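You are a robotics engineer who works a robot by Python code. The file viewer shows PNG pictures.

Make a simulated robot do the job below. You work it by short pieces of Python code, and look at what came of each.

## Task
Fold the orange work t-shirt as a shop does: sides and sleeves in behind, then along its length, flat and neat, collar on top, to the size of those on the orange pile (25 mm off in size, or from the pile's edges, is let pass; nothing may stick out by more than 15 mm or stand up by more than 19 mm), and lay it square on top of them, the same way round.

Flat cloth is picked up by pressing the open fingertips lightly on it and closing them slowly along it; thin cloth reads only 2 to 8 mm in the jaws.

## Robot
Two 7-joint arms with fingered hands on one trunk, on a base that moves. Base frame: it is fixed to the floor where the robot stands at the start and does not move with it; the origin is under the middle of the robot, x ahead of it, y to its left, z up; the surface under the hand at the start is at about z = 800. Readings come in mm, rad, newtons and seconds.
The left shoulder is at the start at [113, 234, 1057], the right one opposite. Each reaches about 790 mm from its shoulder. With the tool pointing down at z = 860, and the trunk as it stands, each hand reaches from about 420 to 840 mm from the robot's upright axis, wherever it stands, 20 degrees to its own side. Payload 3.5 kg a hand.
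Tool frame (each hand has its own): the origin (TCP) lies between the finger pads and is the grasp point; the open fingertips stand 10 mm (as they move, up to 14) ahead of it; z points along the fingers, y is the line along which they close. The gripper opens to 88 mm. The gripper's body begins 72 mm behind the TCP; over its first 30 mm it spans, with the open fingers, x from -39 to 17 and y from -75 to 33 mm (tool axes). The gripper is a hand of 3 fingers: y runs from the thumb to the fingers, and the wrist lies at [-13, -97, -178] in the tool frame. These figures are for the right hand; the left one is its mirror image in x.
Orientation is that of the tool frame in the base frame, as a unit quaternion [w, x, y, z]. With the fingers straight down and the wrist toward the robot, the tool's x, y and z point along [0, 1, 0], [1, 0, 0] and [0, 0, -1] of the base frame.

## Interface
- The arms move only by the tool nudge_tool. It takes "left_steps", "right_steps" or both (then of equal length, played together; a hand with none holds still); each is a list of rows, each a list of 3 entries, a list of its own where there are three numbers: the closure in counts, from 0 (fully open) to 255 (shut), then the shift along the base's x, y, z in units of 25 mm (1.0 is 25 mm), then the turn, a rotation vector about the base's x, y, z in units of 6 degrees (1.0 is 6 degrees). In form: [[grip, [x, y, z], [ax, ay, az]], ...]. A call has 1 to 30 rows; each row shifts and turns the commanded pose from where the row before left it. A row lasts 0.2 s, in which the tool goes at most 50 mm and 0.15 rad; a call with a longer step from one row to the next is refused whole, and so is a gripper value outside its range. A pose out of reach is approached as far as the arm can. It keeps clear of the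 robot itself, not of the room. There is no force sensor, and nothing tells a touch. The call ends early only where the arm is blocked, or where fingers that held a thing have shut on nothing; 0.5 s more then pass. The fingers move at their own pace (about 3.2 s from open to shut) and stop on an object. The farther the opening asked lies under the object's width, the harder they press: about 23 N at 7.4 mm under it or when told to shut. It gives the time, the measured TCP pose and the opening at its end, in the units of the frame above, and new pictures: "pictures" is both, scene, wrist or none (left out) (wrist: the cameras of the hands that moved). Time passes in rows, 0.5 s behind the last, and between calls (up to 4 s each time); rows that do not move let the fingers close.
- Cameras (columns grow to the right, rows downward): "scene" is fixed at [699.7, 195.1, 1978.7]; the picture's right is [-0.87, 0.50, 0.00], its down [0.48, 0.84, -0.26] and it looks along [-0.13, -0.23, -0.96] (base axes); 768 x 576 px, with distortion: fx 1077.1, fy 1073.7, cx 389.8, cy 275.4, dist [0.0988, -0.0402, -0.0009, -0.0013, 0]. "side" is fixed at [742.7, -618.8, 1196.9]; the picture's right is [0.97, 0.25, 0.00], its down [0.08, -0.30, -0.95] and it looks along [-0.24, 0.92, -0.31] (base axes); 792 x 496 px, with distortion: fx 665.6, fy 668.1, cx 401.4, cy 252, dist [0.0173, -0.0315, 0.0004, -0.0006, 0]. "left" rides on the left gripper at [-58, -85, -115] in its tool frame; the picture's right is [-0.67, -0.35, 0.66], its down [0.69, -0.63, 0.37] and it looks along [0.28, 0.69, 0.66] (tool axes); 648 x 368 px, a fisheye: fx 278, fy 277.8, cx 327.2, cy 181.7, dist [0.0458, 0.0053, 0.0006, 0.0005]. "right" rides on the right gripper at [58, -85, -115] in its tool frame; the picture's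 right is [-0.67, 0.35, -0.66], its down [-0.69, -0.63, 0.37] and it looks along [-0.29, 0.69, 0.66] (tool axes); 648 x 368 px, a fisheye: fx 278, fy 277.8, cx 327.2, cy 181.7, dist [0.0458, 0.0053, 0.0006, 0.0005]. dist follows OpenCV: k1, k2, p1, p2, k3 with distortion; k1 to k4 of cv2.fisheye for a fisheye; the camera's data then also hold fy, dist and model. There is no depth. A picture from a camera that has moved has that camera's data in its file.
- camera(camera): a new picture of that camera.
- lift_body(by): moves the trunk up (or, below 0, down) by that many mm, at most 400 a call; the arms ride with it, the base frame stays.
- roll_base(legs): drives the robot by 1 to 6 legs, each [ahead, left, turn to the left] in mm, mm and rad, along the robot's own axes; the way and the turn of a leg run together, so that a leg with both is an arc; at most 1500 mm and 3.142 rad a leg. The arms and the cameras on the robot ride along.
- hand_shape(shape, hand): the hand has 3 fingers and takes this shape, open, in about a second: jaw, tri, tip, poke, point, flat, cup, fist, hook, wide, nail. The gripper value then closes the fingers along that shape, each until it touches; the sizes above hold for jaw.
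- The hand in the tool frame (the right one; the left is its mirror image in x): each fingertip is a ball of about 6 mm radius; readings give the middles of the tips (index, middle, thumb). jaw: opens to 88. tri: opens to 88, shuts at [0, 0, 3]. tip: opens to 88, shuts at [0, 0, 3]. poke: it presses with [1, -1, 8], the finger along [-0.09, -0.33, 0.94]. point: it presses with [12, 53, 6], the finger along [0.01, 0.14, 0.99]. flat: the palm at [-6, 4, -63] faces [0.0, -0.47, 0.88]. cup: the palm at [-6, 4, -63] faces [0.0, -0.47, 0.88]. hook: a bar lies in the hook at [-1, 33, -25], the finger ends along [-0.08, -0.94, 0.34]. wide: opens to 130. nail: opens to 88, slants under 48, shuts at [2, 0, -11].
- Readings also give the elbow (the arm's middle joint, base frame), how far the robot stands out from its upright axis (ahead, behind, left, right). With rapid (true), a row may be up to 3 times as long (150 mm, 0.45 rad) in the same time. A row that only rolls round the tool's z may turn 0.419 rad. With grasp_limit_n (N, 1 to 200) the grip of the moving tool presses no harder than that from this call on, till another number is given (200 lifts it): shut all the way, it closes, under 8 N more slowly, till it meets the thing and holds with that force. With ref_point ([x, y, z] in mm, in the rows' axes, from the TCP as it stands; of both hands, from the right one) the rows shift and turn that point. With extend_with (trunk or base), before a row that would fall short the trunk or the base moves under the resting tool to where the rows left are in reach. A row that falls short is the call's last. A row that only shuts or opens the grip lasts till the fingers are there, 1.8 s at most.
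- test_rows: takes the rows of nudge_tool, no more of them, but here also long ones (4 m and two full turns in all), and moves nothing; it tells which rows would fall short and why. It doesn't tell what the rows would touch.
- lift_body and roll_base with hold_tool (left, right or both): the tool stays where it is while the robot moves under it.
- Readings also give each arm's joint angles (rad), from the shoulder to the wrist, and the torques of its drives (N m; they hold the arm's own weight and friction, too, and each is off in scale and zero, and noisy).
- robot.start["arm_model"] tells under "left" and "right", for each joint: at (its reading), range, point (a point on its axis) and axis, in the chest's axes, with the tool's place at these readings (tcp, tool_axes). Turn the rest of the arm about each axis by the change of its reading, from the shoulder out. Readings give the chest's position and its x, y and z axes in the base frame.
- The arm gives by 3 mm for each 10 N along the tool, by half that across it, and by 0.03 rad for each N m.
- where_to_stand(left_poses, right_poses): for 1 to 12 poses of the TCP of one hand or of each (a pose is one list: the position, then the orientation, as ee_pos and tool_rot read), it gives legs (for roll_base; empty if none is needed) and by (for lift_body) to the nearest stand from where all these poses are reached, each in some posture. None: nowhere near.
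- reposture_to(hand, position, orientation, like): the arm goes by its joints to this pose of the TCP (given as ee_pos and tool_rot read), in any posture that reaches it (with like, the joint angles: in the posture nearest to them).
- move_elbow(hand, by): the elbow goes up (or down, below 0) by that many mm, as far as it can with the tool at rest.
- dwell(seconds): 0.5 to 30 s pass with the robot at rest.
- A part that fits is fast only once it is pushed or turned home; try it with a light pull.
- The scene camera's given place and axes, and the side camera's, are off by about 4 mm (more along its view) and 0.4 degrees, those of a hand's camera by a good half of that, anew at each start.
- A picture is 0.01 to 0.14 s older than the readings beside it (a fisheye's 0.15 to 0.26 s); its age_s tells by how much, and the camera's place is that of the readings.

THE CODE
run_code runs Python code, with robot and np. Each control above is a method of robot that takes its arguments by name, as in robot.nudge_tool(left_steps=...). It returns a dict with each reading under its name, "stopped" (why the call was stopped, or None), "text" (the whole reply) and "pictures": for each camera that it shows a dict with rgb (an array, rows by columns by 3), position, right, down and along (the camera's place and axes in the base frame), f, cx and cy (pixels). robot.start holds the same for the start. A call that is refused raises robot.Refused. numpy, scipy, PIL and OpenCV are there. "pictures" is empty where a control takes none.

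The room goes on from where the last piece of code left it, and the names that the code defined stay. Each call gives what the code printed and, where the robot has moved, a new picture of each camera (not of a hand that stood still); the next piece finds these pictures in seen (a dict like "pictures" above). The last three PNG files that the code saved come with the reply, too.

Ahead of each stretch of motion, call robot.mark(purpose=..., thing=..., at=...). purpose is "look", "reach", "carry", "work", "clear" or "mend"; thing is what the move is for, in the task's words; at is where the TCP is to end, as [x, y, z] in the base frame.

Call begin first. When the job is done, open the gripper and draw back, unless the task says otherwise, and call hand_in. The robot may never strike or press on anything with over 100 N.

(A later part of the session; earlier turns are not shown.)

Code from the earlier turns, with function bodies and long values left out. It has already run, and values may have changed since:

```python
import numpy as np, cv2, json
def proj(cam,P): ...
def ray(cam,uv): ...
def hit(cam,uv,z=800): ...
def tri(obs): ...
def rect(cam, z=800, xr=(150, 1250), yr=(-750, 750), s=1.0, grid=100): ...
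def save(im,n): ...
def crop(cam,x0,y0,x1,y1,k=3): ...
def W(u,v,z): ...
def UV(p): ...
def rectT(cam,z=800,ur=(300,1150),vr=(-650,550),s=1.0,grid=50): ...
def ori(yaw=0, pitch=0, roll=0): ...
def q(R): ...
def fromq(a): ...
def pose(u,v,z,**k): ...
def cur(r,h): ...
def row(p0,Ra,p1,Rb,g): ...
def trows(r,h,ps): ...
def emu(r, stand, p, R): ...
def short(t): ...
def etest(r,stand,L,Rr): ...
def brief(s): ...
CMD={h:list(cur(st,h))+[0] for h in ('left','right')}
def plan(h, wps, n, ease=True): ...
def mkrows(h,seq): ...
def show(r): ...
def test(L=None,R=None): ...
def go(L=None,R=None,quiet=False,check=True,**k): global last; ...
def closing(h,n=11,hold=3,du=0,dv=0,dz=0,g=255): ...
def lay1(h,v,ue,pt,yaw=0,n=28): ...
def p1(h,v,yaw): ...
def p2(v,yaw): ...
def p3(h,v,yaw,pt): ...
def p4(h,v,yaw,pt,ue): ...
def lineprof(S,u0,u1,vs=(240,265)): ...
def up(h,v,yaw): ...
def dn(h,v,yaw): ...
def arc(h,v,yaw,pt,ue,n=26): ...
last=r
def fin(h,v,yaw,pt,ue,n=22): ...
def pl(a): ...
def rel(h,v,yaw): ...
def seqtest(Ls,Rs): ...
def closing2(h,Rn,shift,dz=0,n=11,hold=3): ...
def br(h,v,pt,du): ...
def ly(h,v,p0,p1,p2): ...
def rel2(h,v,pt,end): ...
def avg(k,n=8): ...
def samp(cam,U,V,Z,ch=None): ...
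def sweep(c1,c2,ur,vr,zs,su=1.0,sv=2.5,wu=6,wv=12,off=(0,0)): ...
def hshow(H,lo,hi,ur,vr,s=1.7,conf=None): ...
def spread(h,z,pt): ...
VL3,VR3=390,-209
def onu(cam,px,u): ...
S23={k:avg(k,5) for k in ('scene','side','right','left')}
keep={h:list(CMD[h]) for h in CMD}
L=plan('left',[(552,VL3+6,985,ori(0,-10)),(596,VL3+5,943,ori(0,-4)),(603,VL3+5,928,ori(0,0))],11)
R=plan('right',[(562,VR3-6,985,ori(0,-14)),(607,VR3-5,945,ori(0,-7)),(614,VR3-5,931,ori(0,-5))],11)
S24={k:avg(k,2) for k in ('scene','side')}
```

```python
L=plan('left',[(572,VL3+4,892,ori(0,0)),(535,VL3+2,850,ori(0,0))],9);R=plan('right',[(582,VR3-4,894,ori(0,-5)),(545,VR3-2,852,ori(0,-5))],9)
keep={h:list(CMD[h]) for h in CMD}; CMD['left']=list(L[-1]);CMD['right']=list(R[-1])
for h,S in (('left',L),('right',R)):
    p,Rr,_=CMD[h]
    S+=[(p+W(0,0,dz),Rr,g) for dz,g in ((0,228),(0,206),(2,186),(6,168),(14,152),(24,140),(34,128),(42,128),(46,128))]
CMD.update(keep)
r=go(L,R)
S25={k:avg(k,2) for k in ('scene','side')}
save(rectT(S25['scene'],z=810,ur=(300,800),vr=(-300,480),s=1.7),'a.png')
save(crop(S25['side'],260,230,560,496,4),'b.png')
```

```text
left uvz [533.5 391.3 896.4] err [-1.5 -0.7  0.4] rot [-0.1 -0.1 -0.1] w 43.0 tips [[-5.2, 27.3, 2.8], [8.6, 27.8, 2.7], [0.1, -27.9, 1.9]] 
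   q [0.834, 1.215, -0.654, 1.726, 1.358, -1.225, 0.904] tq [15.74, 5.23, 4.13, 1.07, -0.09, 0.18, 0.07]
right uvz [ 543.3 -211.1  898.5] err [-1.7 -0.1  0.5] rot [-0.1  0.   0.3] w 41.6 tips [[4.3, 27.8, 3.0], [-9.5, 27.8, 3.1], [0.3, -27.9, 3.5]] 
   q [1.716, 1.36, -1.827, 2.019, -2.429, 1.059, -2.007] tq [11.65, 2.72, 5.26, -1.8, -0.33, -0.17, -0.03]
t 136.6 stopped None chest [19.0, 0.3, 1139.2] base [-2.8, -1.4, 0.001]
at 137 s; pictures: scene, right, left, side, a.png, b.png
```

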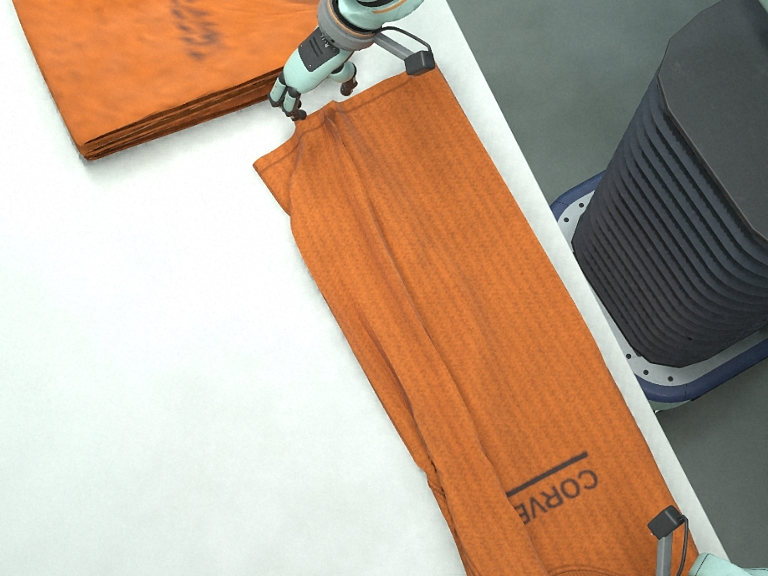

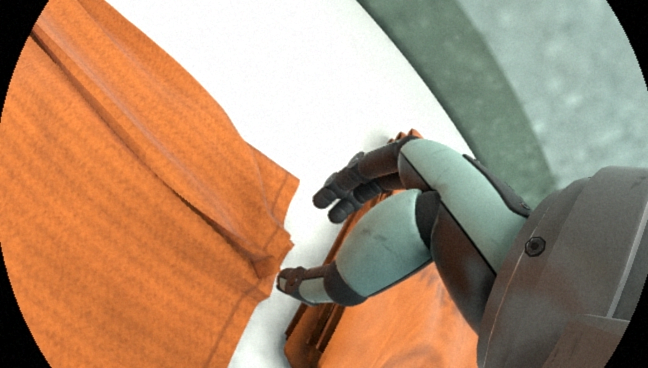

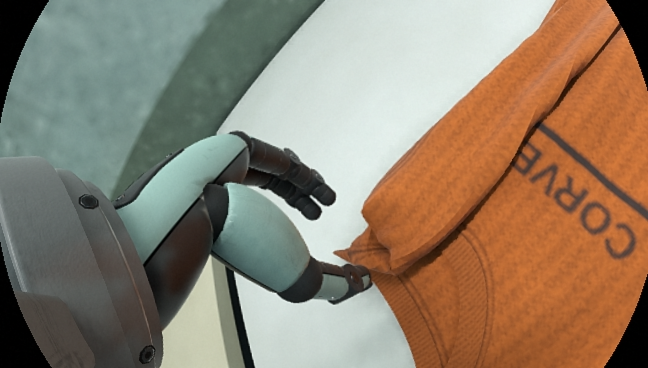

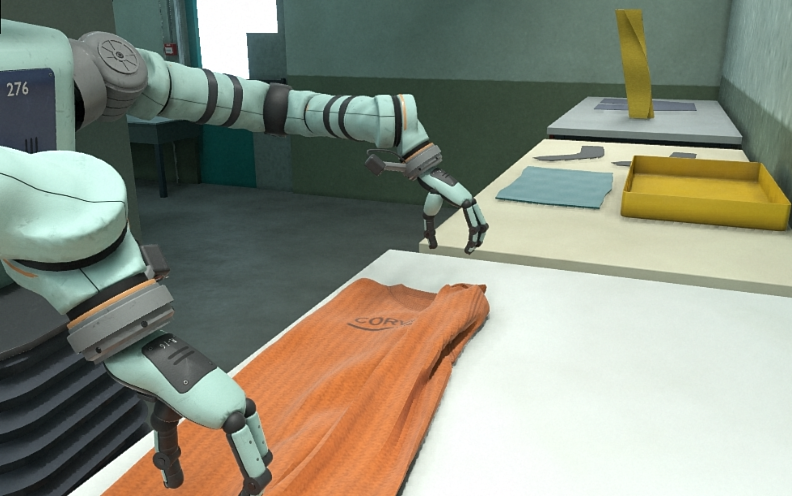

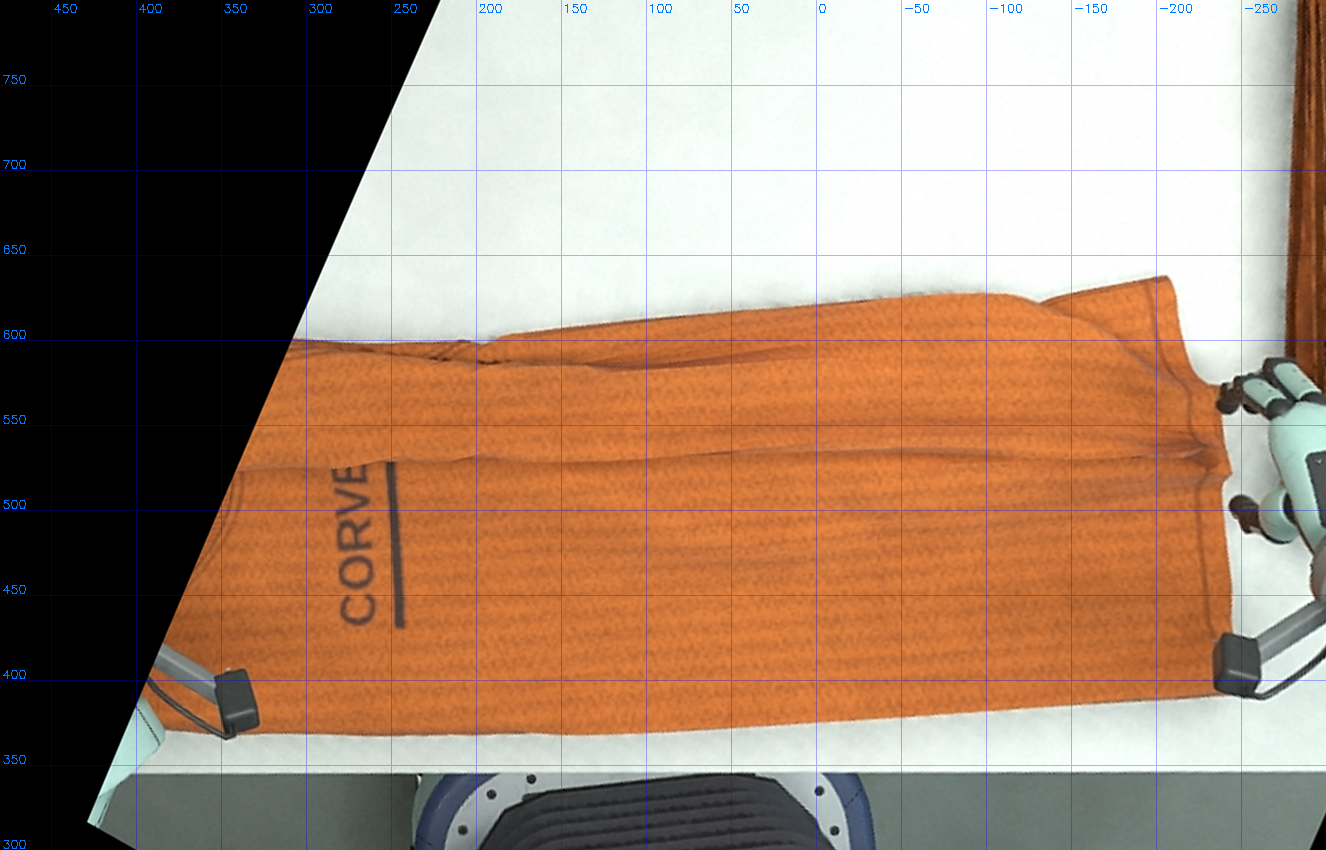

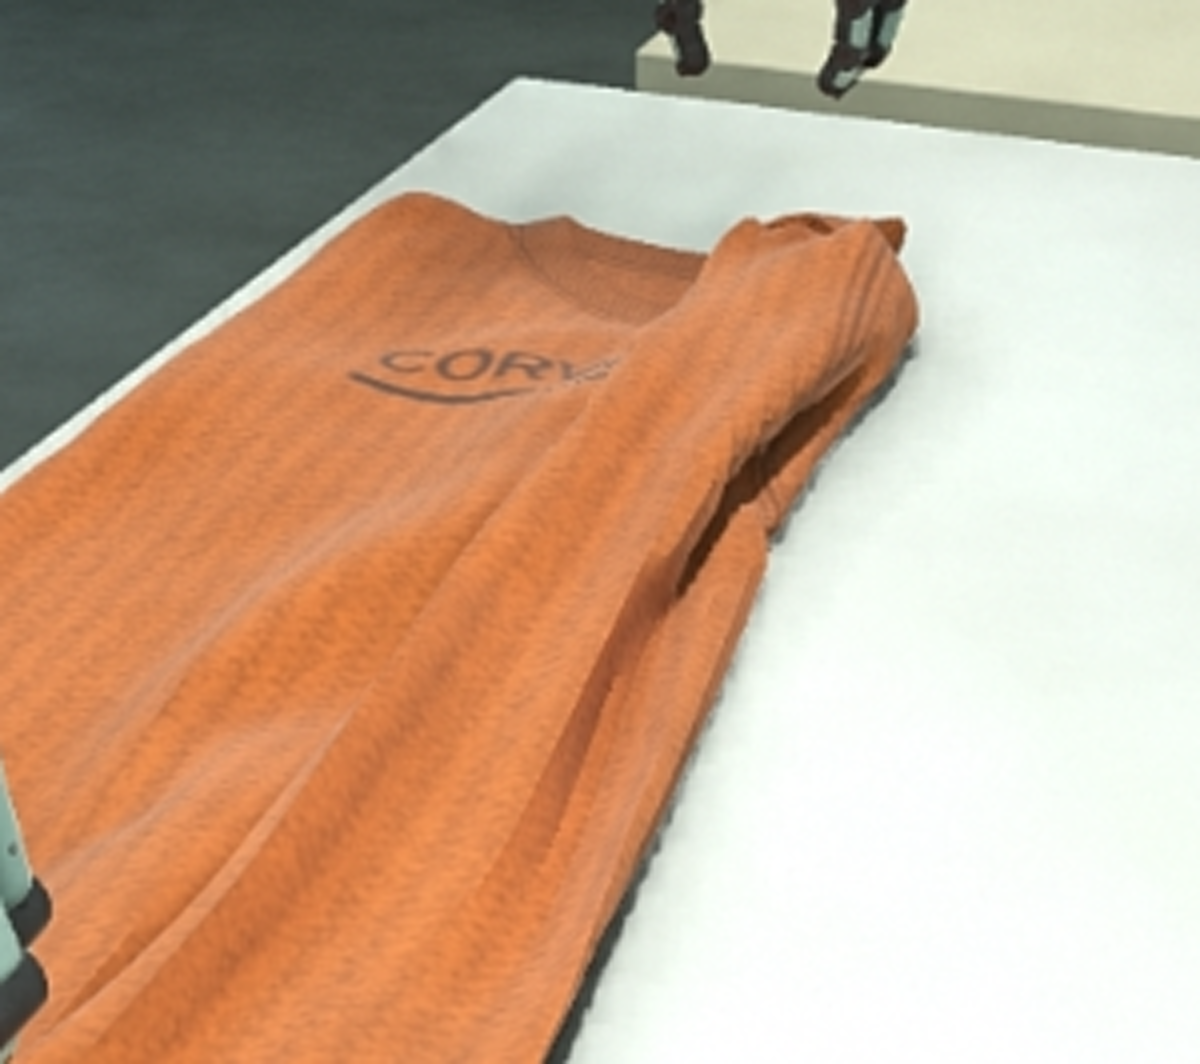

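```python
S25={k:avg(k,3) for k in ('scene','side','left','right')}
save(np.hstack([rectT(S25['left'],z=z,ur=(450,680),vr=(150,480),s=2.1) for z in (808,828)]),'a.png')
save(crop(S25['left'],310,60,560,310,4),'b.png')
for pt in (0,15,28):
    print(pt,brief(seqtest(None,[(625,-188,812,0,0),(700,-195,825,0,pt/2),(778,-205,820,0,pt)])),'|',brief(seqtest([(600,340,830,0,0),(680,340,825,0,pt/2),(750,340,822,0,pt)],None)))
```

```text
0 R rows 3 [row 3: joint 7 at its end (1 is at the should] 6.0 | L rows 3 [row 3: the arm is stretched] 39.0
15 every row is in reach |  | L rows 3 [row 3: the arm is stretched] 8.0
28 R rows 3 [row 3: joint 5 at its end (1 is at the should] 69.0 | every row is in reach |
at 137 s; pictures: scene, side, a.png, b.png
```

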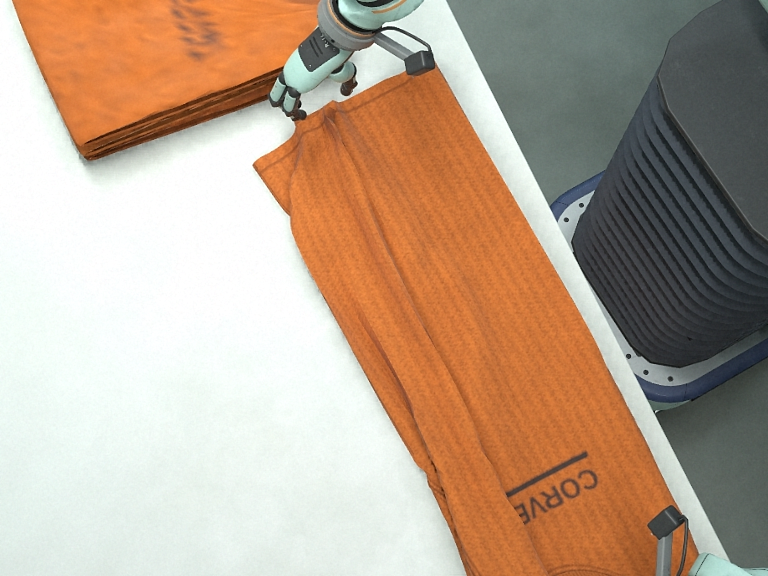

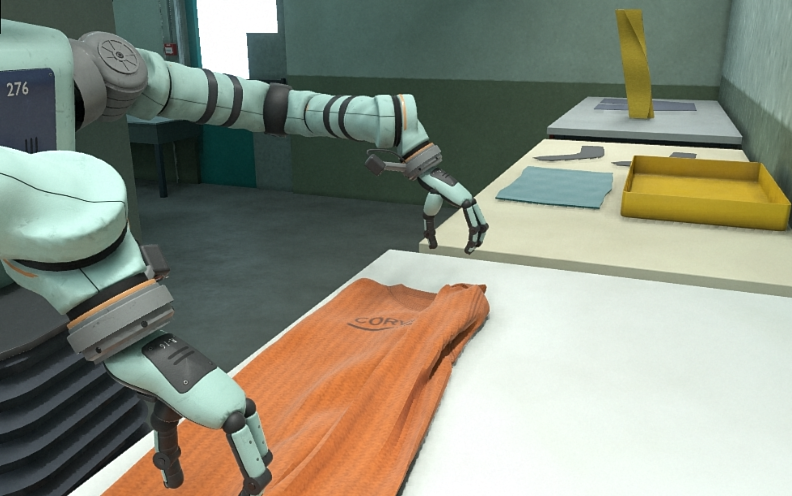

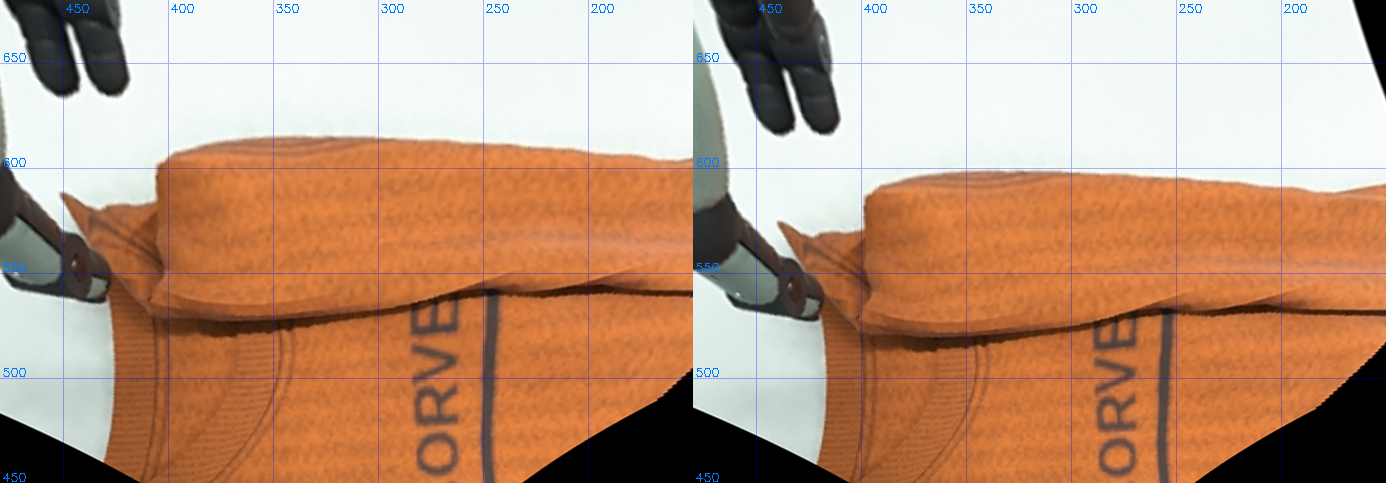

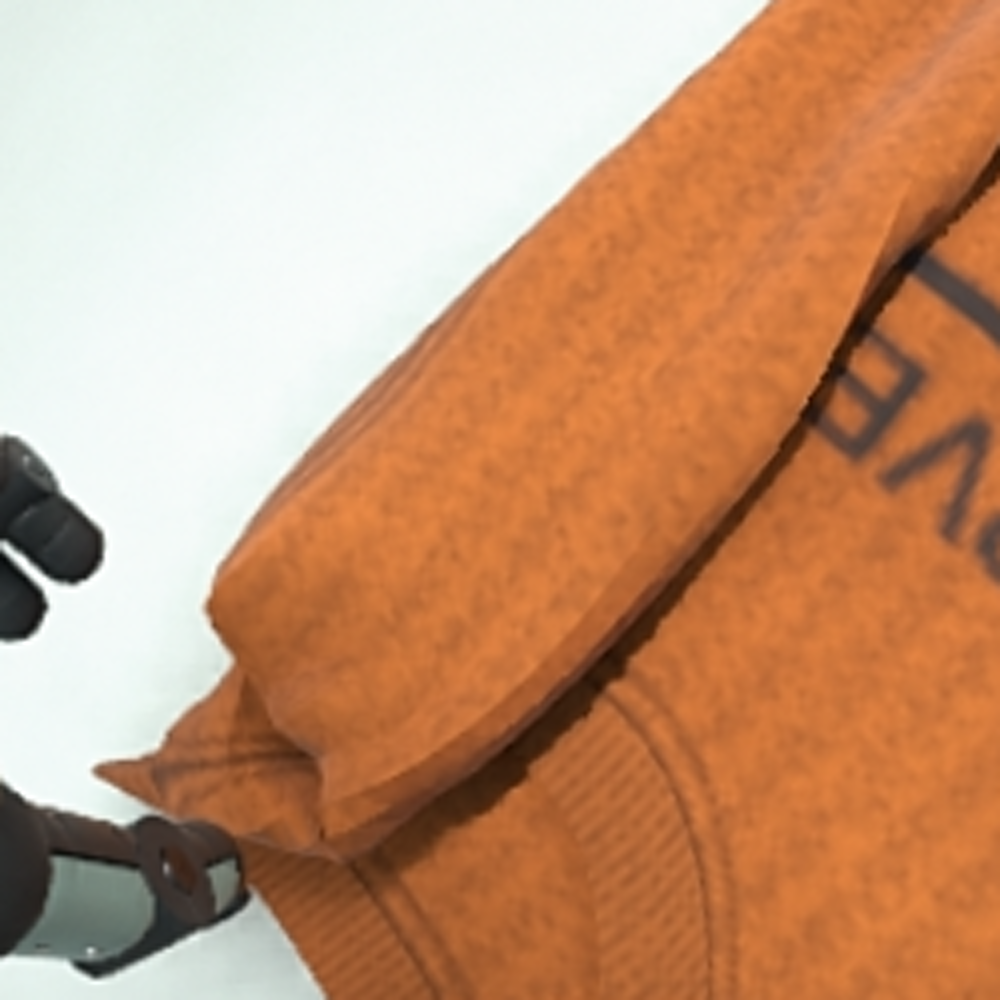

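```python
robot.mark(purpose='mend',thing='far side of the orange t-shirt: draw it out flat',at=W(602,382,810).tolist())
L=plan('left',[(590,384,885,ori(0,0),185),(603,382,850,ori(0,0),185),(603,382,809,ori(0,0),185)],12)
R=plan('right',[(612,-192,875,ori(0,-1),185),(628,-188,840,ori(0,0),185),(628,-188,808.5,ori(0,0),185)],12)
r=go(L,R,pictures='both')
P1=r['pictures']
r=go(closing('left',n=7,hold=4),closing('right',n=7,hold=4))
save(np.hstack([crop(P1['left'],240,150,420,330,4),crop(P1['right'],230,150,410,330,4)]),'a.png')
```

```text
left uvz [601.3 382.  810.7] err [-1.7  0.   1.7] rot [-0.1 -0.2 -0.1] w 25.8 tips [[-4.9, 17.9, 2.7], [9.7, 17.7, 3.1], [0.2, -17.7, 1.8]] 
   q [0.918, 0.915, -0.752, 1.29, 1.203, -1.04, 0.684] tq [17.69, 3.82, 3.02, 1.54, 0.15, 0.03, 0.01]
right uvz [ 626.2 -188.   811. ] err [-1.8 -0.   2.5] rot [0.  0.  0.2] w 25.3 tips [[4.8, 19.3, 4.2], [-8.6, 18.1, 4.0], [-1.3, -19.1, 1.8]] 
   q [1.518, 1.047, -1.805, 1.588, -2.555, 0.86, -1.873] tq [11.61, 3.46, 3.25, -1.4, -0.06, -0.12, 0.0]
t 139.4 stopped None chest [18.2, 0.4, 1139.6] base [-2.8, -1.4, 0.001]
left uvz [602.1 381.2 810.2] err [-0.9 -0.8  1.2] rot [-0.1 -0.2 -0.1] w 0.0 tips [[-6.0, -0.4, 3.0], [9.9, -1.7, 3.3], [1.4, 3.0, 1.9]] 
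   q [0.918, 0.915, -0.752, 1.292, 1.201, -1.042, 0.688] tq [18.21, 4.65, 3.63, 2.39, 0.03, 0.23, 0.09]
right uvz [ 626.5 -188.3  810.9] err [-1.5 -0.3  2.4] rot [0.  0.  0.2] w 3.0 tips [[7.3, 6.1, 3.6], [-9.1, 7.4, 3.2], [1.7, -5.2, 1.0]] 
   q [1.518, 1.051, -1.805, 1.592, -2.56, 0.862, -1.869] tq [12.88, 4.25, 4.06, -1.51, -0.22, -0.04, 0.06]
t 143.4 stopped stopped in row 8 (left hand): the held thing left the tool; the commanded pose is now the measured one chest [19.3, 0.3, 1139.4] base [-2.8, -1.4, 0.001]
clock: 143.4
left_ee_pos: [641.4, 310.6, 810.2]
left_tool_rot: [0.002, 0.747, 0.665, 0.001]
left_width: 0.0
left_shape: jaw
left_fingertips: [[-6.0, -0.4, 3.0], [9.9, -1.7, 3.3], [1.4, 3.0, 1.9]]
left_joint angles: [0.918, 0.915, -0.752, 1.292, 1.201, -1.042, 0.688]
left_joint torques: [18.21, 4.65, 3.63, 2.39, 0.03, 0.23, 0.09]
left_elbow: [273.0, 430.0, 1021.0]
right_ee_pos: [601.2, -258.0, 810.9]
right_tool_rot: [0.0, 0.745, 0.667, 0.0]
right_width: 3.0
right_shape: jaw
right_fingertips: [[7.3, 6.1, 3.6], [-9.1, 7.4, 3.2], [1.7, -5.2, 1.0]]
right_joint angles: [1.518, 1.051, -1.805, 1.592, -2.56, 0.862, -1.869]
right_joint torques: [12.88, 4.25, 4.06, -1.51, -0.22, -0.04, 0.06]
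right_elbow: [319.0, -417.0, 1150.0]
left joints allow a turn about the tool's z of: [1.047, -1.745]
right joints allow a turn about the tool's z of: [1.92, -0.524]
trunk travel left (down, up): [-217.0, 238.0]
robot x, y, heading: [-2.8, -1.4, 0.001]
stands out: [680.0, 230.0, 500.0, 500.0]
chest position: [19.3, 0.3, 1139.4]
chest axes: [[0.9882, 0.0, -0.1532], [0.0, 1.0, -0.0002], [0.1532, 0.0002, 0.9882]]
stopped in row 8 (left hand): the held thing left the tool; the commanded pose is now the measured one
at 143 s; pictures: scene, right, left, side, a.png
```

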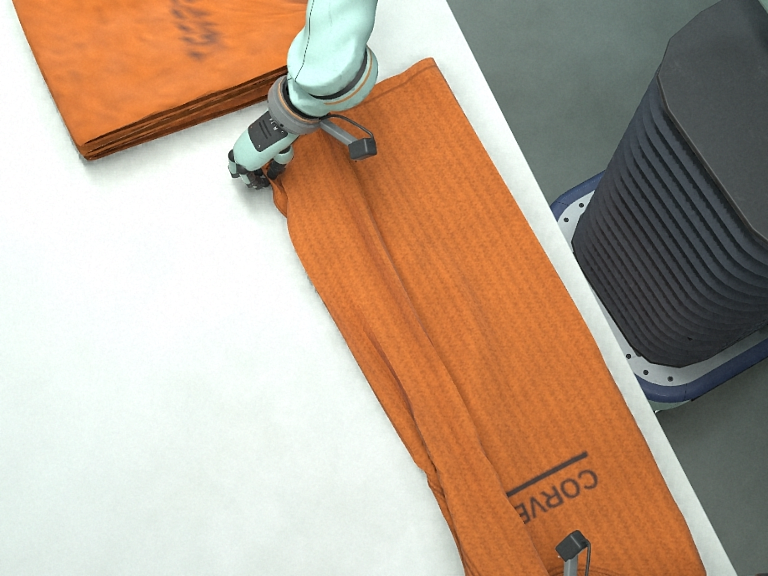

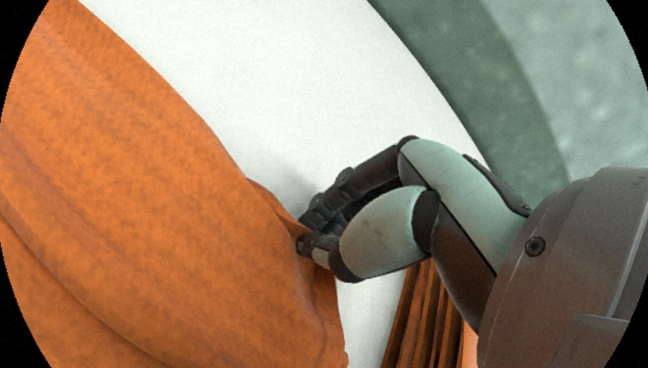

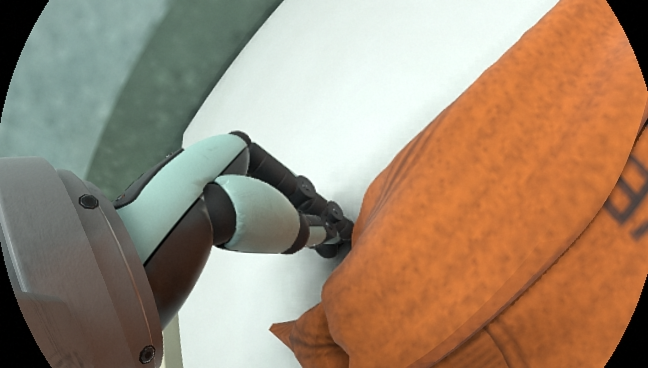

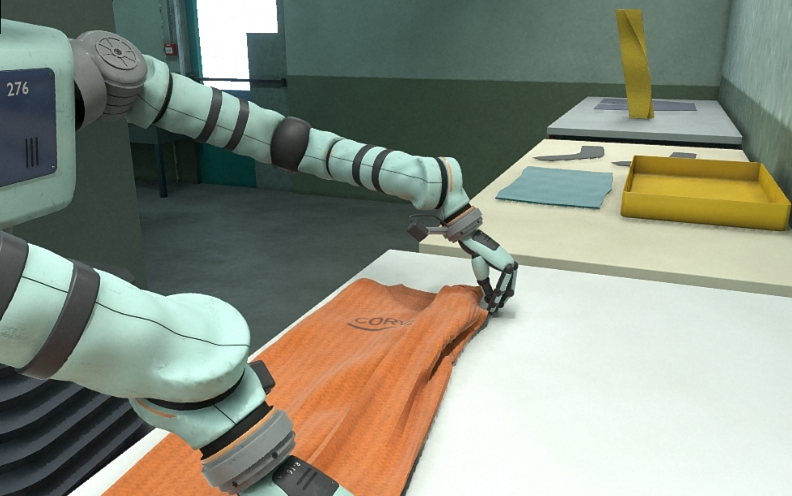

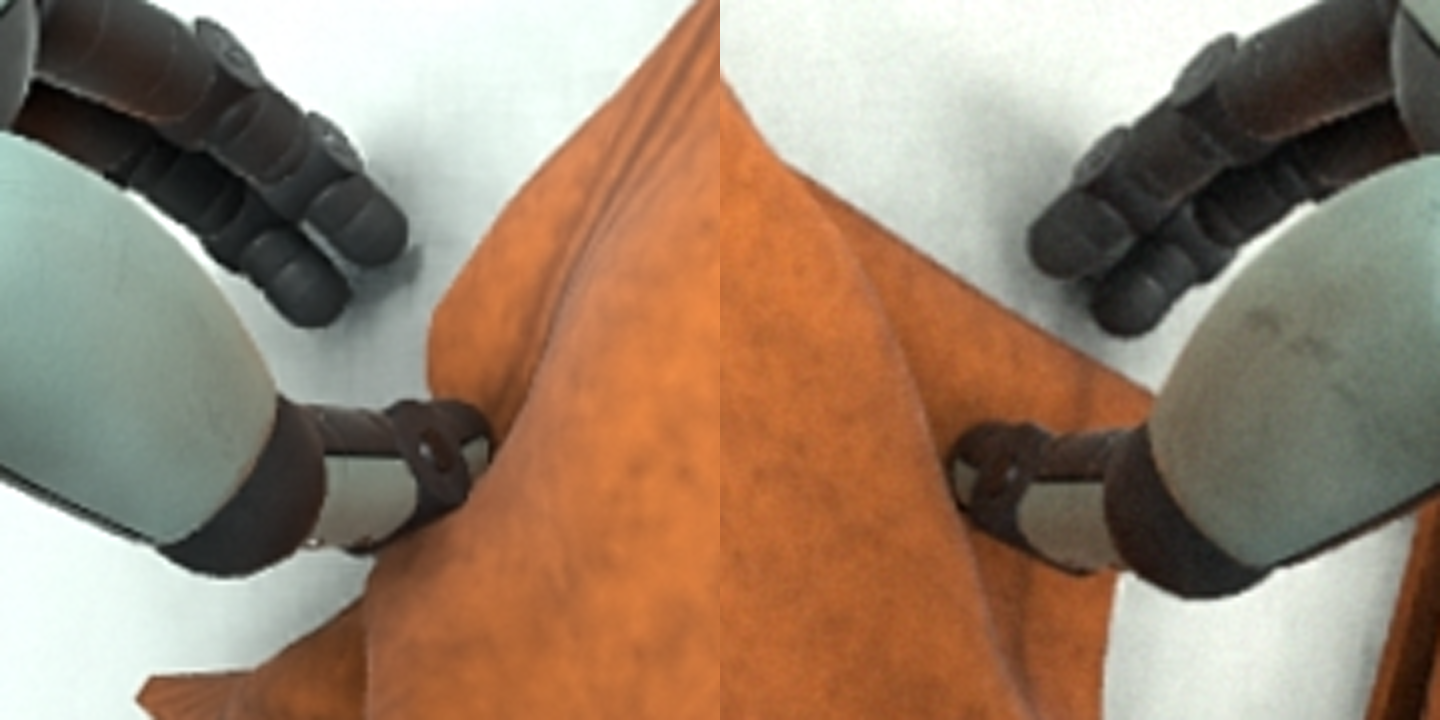

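```python
def sync(r):
    for h in ('left','right'):
        p,R=cur(r,h); CMD[h][0]=p; CMD[h][1]=R
sync(last)
robot.mark(purpose='mend',thing='far side of the orange t-shirt: draw it out flat',at=W(755,-198,824).tolist())
L=plan('left',[(610,386,840,ori(0,0),200),(625,380,880,ori(0,0),150)],14)
R=plan('right',[(640,-189,824,ori(0,1),255),(700,-193,828,ori(0,6),255),(755,-198,824,ori(0,11),255)],14)
r=go(L,R)
S26={k:avg(k,2) for k in ('scene','side','left')}
save(rectT(S26['scene'],z=806,ur=(300,850),vr=(-300,480),s=1.7),'a.png')
save(rectT(S26['left'],z=815,ur=(450,750),vr=(100,480),s=2.5),'b.png')
```

```text
left uvz [624.5 380.2 880.6] err [-0.5  0.2  0.6] rot [-0.1 -0.2 -0.1] w 36.3 tips [[-4.9, 24.2, 3.0], [8.9, 23.5, 2.6], [0.8, -23.8, 2.7]] 
   q [1.047, 0.939, -0.728, 1.278, 1.328, -1.196, 0.7] tq [18.91, 4.61, 3.99, 1.95, -0.04, 0.22, 0.1]
right uvz [ 756.3 -197.7  823.4] err [ 1.3  0.3 -0.6] rot [-0.1 -0.1 -0. ] w 2.3 tips [[4.6, 6.8, 3.0], [-10.7, 7.5, 3.0], [0.0, -5.2, 0.7]] 
   q [1.468, 0.801, -1.735, 0.974, -2.388, 0.572, -2.04] tq [17.01, 5.67, 4.1, -2.39, -0.36, -0.07, 0.07]
t 147.1 stopped None chest [20.1, 0.4, 1139.4] base [-2.8, -1.4, 0.001]
at 147 s; pictures: scene, right, left, side, a.png, b.png
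```

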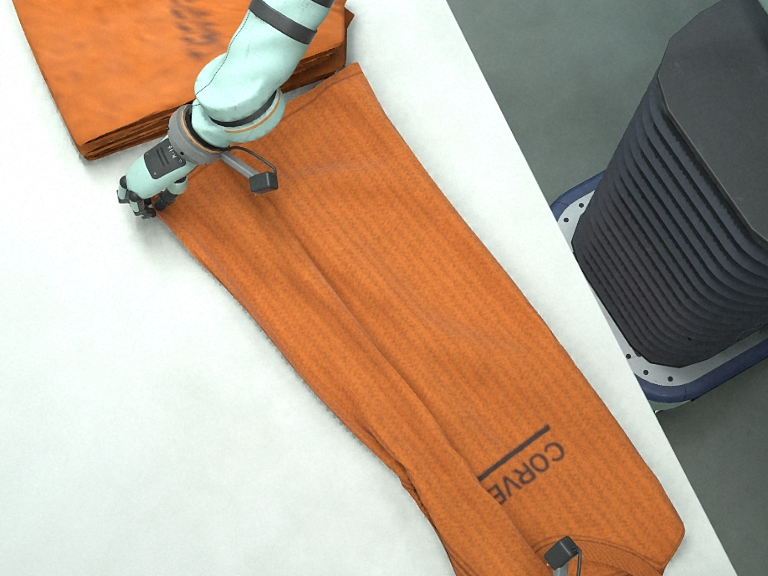

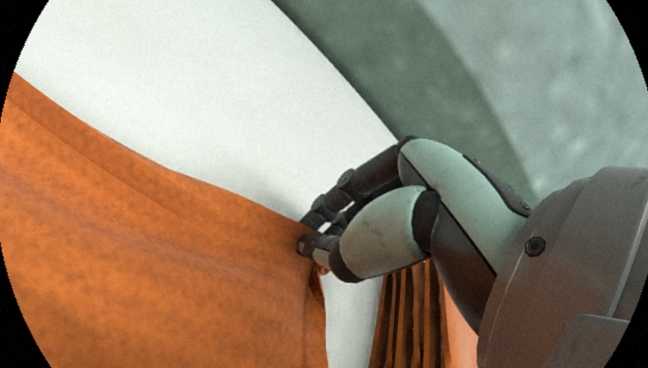

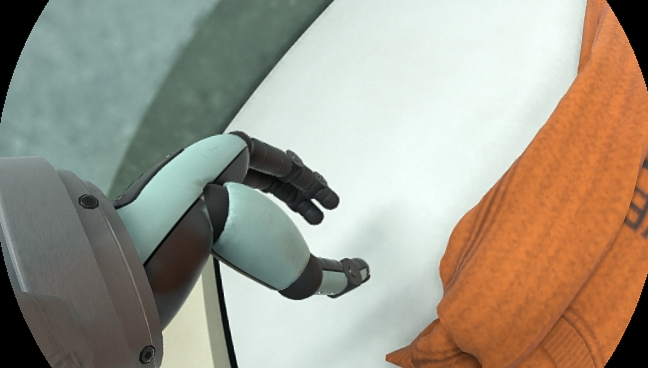

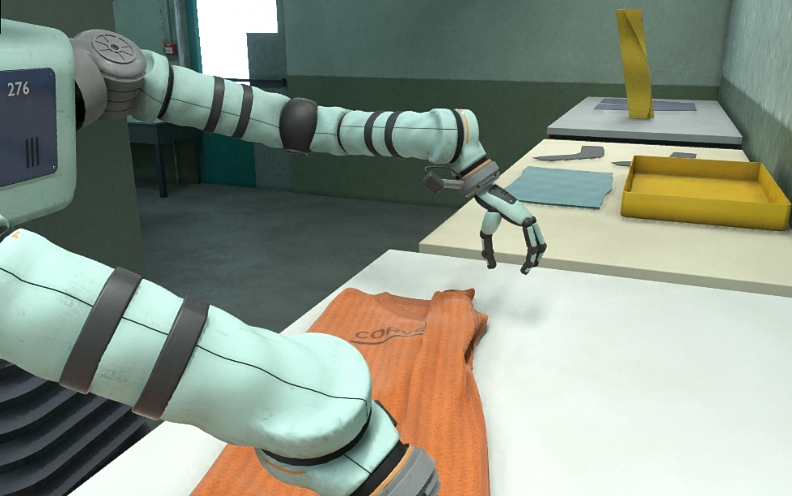

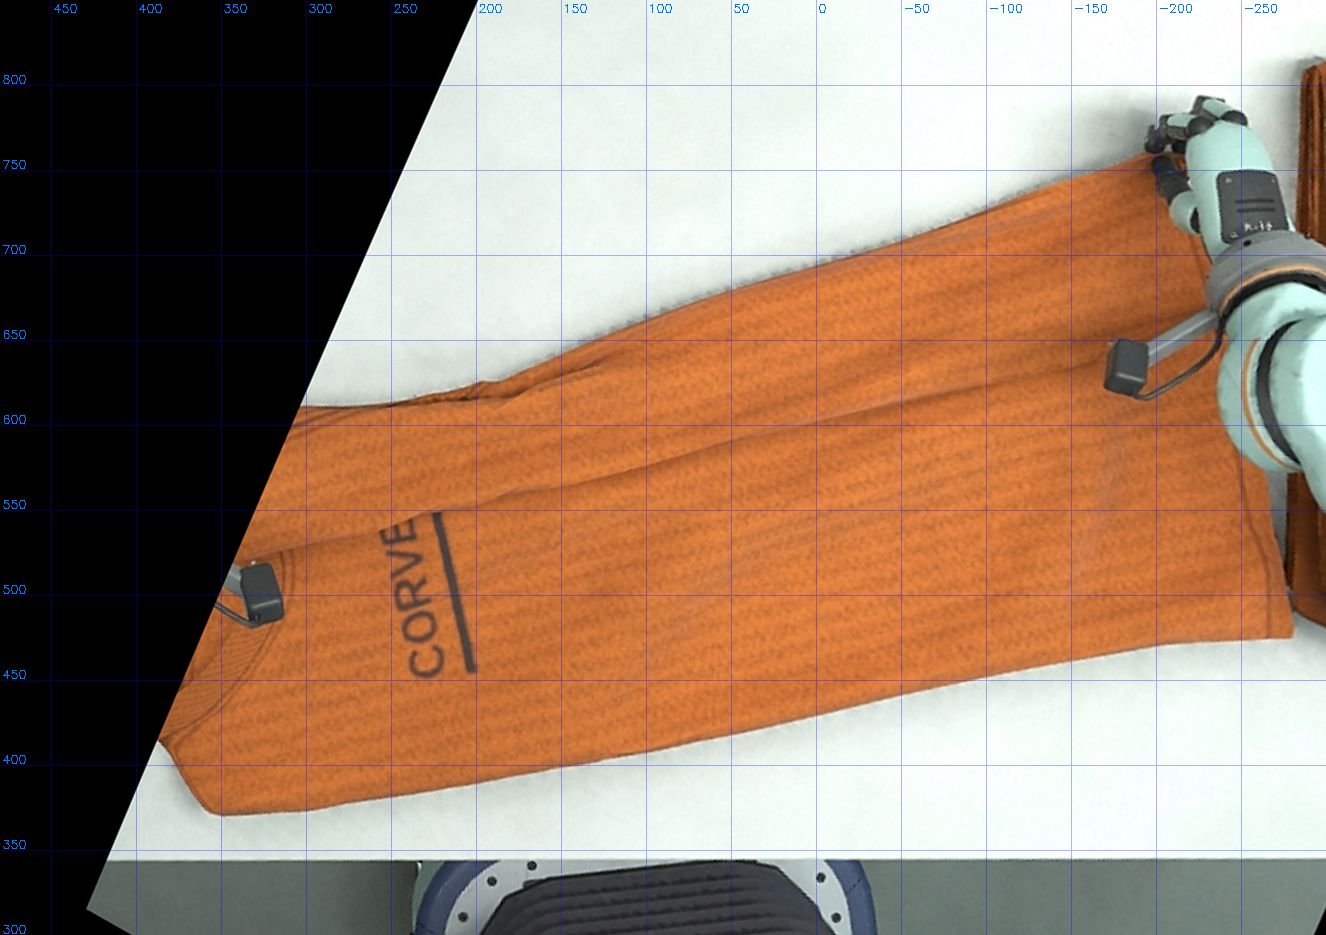

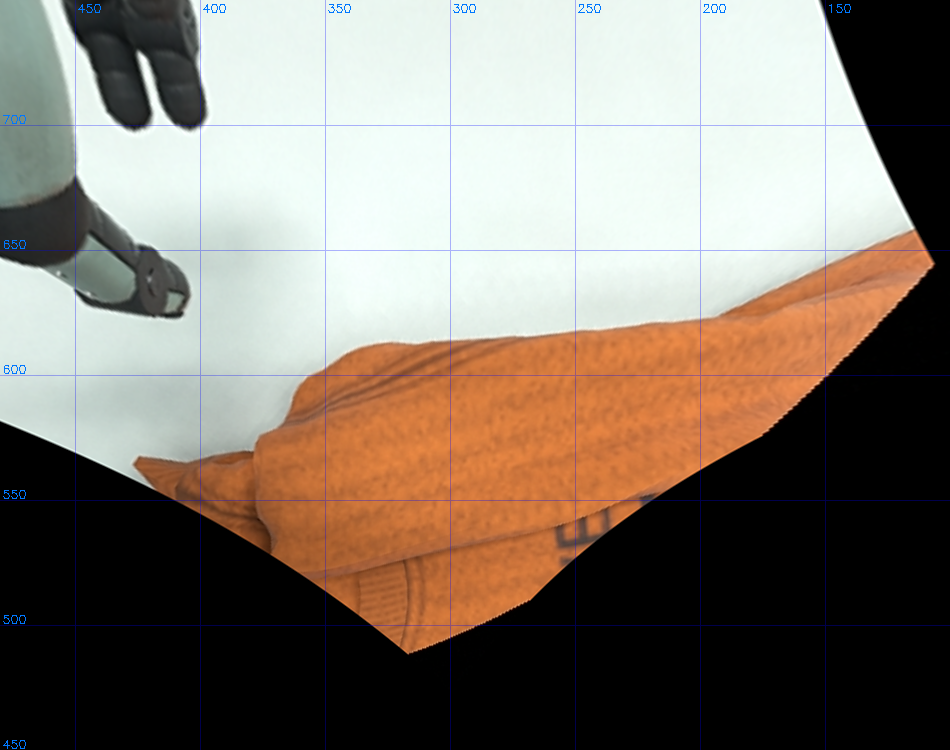

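```python
robot.mark(purpose='look',thing='hem of the orange t-shirt, which layers are held',at=W(665,-200,1000).tolist())
r=go(None,plan('right',[(738,-198,880,ori(0,8)),(700,-199,950,ori(0,3)),(665,-200,1000,ori(0,0))],13))
S27={k:avg(k,3) for k in ('scene','side','right')}
save(crop(S27['side'],260,280,560,496,4),'a.png')
save(crop(S27['scene'],130,30,430,330,4),'b.png')
```

```text
left uvz [624.5 380.2 880.3] err [-0.5  0.2  0.3] rot [-0.1 -0.2 -0.1] w 36.3 tips [[-4.9, 24.2, 3.0], [9.9, 23.9, 3.0], [0.8, -23.8, 2.7]] 
   q [1.049, 0.937, -0.728, 1.276, 1.328, -1.194, 0.698] tq [19.62, 4.53, 3.79, 2.18, 0.01, 0.19, 0.08]
right uvz [ 666.  -199.7  999.2] err [ 1.   0.3 -0.8] rot [ 0.1 -0.2  0. ] w 1.8 tips [[6.0, 5.8, 3.5], [-10.7, 7.5, 3.0], [0.4, -5.0, 1.1]] 
   q [1.888, 1.185, -1.794, 1.541, -2.065, 1.028, -2.388] tq [15.01, 3.2, 5.43, -3.48, -0.29, -0.2, 0.04]
t 150.4 stopped None chest [19.8, 0.2, 1139.4] base [-2.8, -1.4, 0.001]
at 151 s; pictures: scene, right, side, a.png, b.png
```

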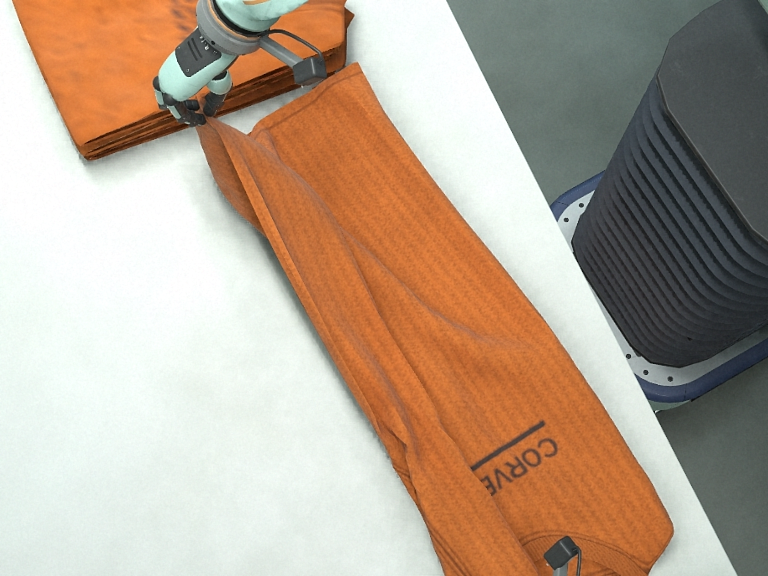

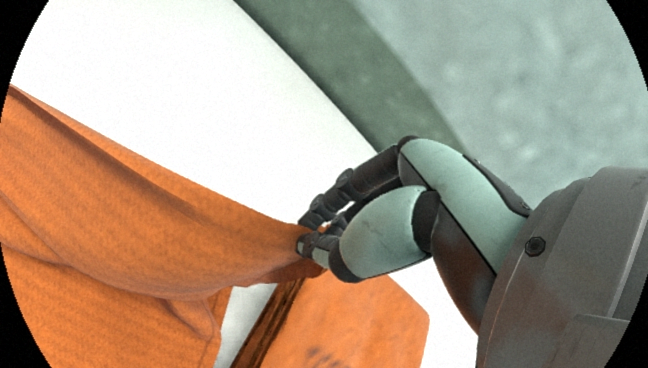

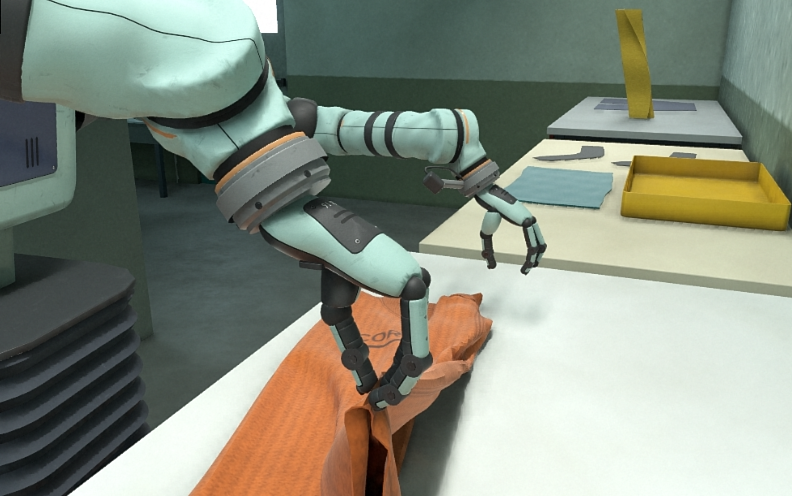

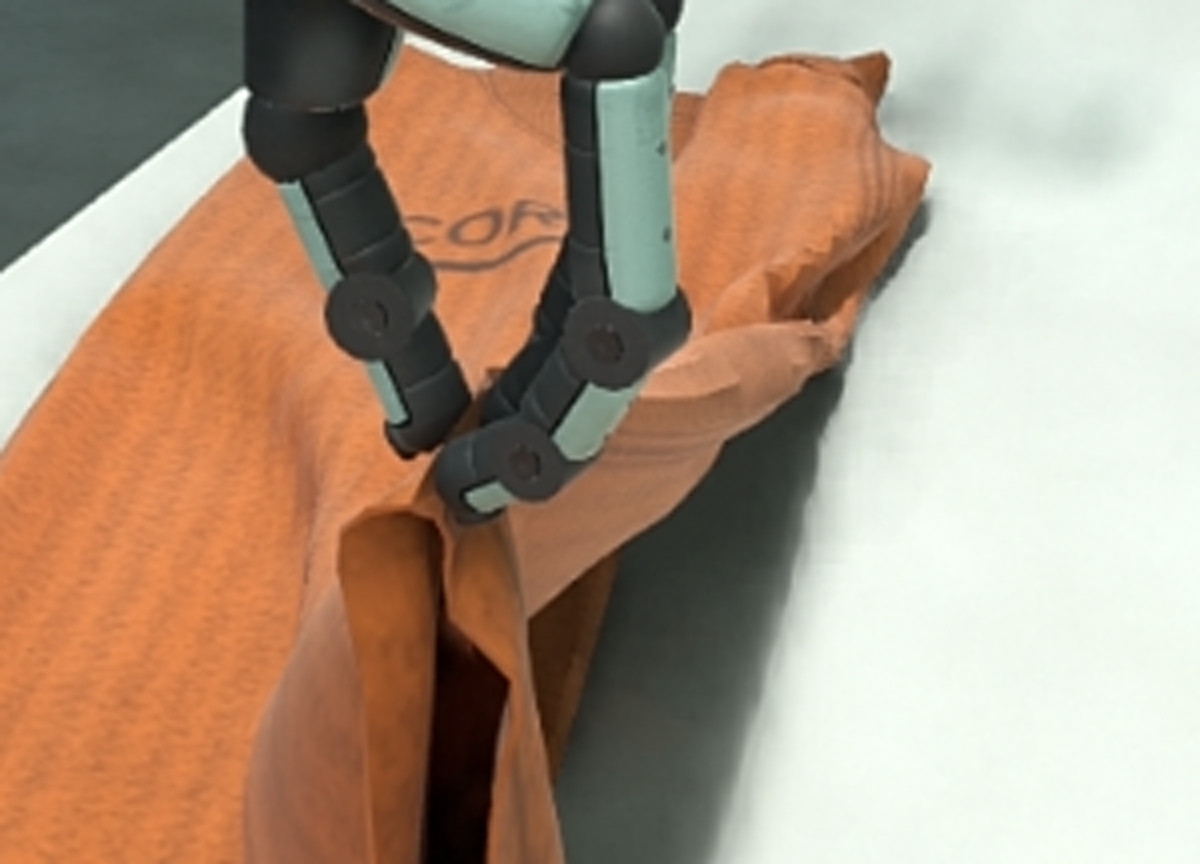

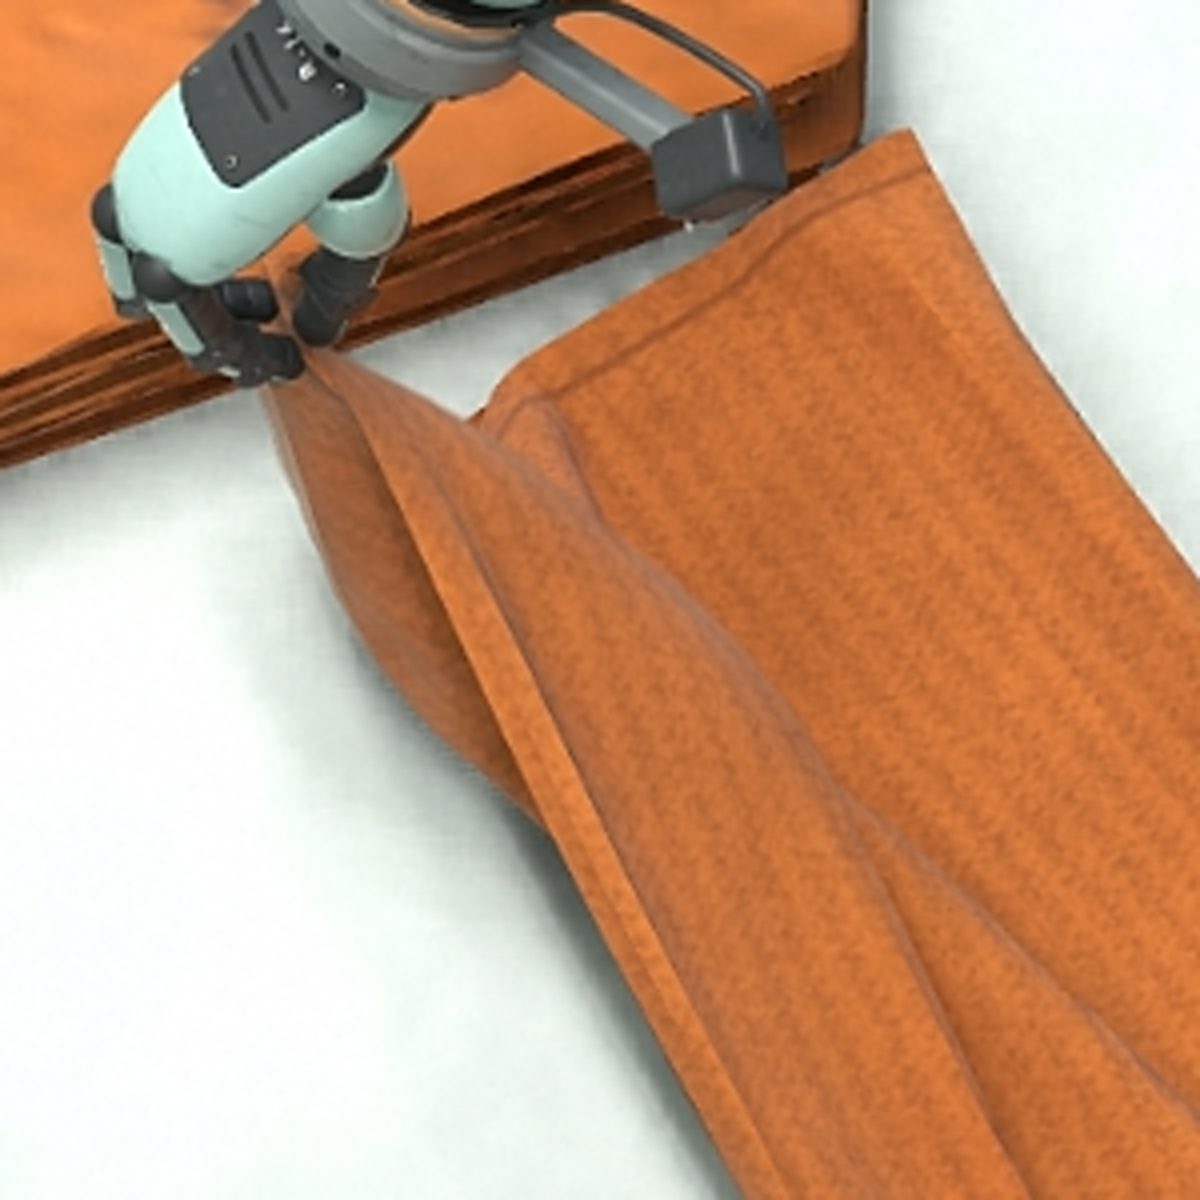

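```python
for yaw in (-50,-70):
    print(yaw,brief(seqtest([(560,150,910,yaw/2,0),(507,-150,880,yaw,0),(505,-212,840,yaw,0),(505,-212,808,yaw,0),(420,-185,808,yaw,0)],
      [(690,-199,970,0,2),(735,-198,870,0,8),(748,-198,835,0,10),(748,-198,835,0,10),(785,-205,825,0,12)])))
```

```text
-50 every row is in reach | 
-70 L rows 4 [row 4: the arm would meet the robot's body] 24.0
at 151 s; pictures: scene, side
```

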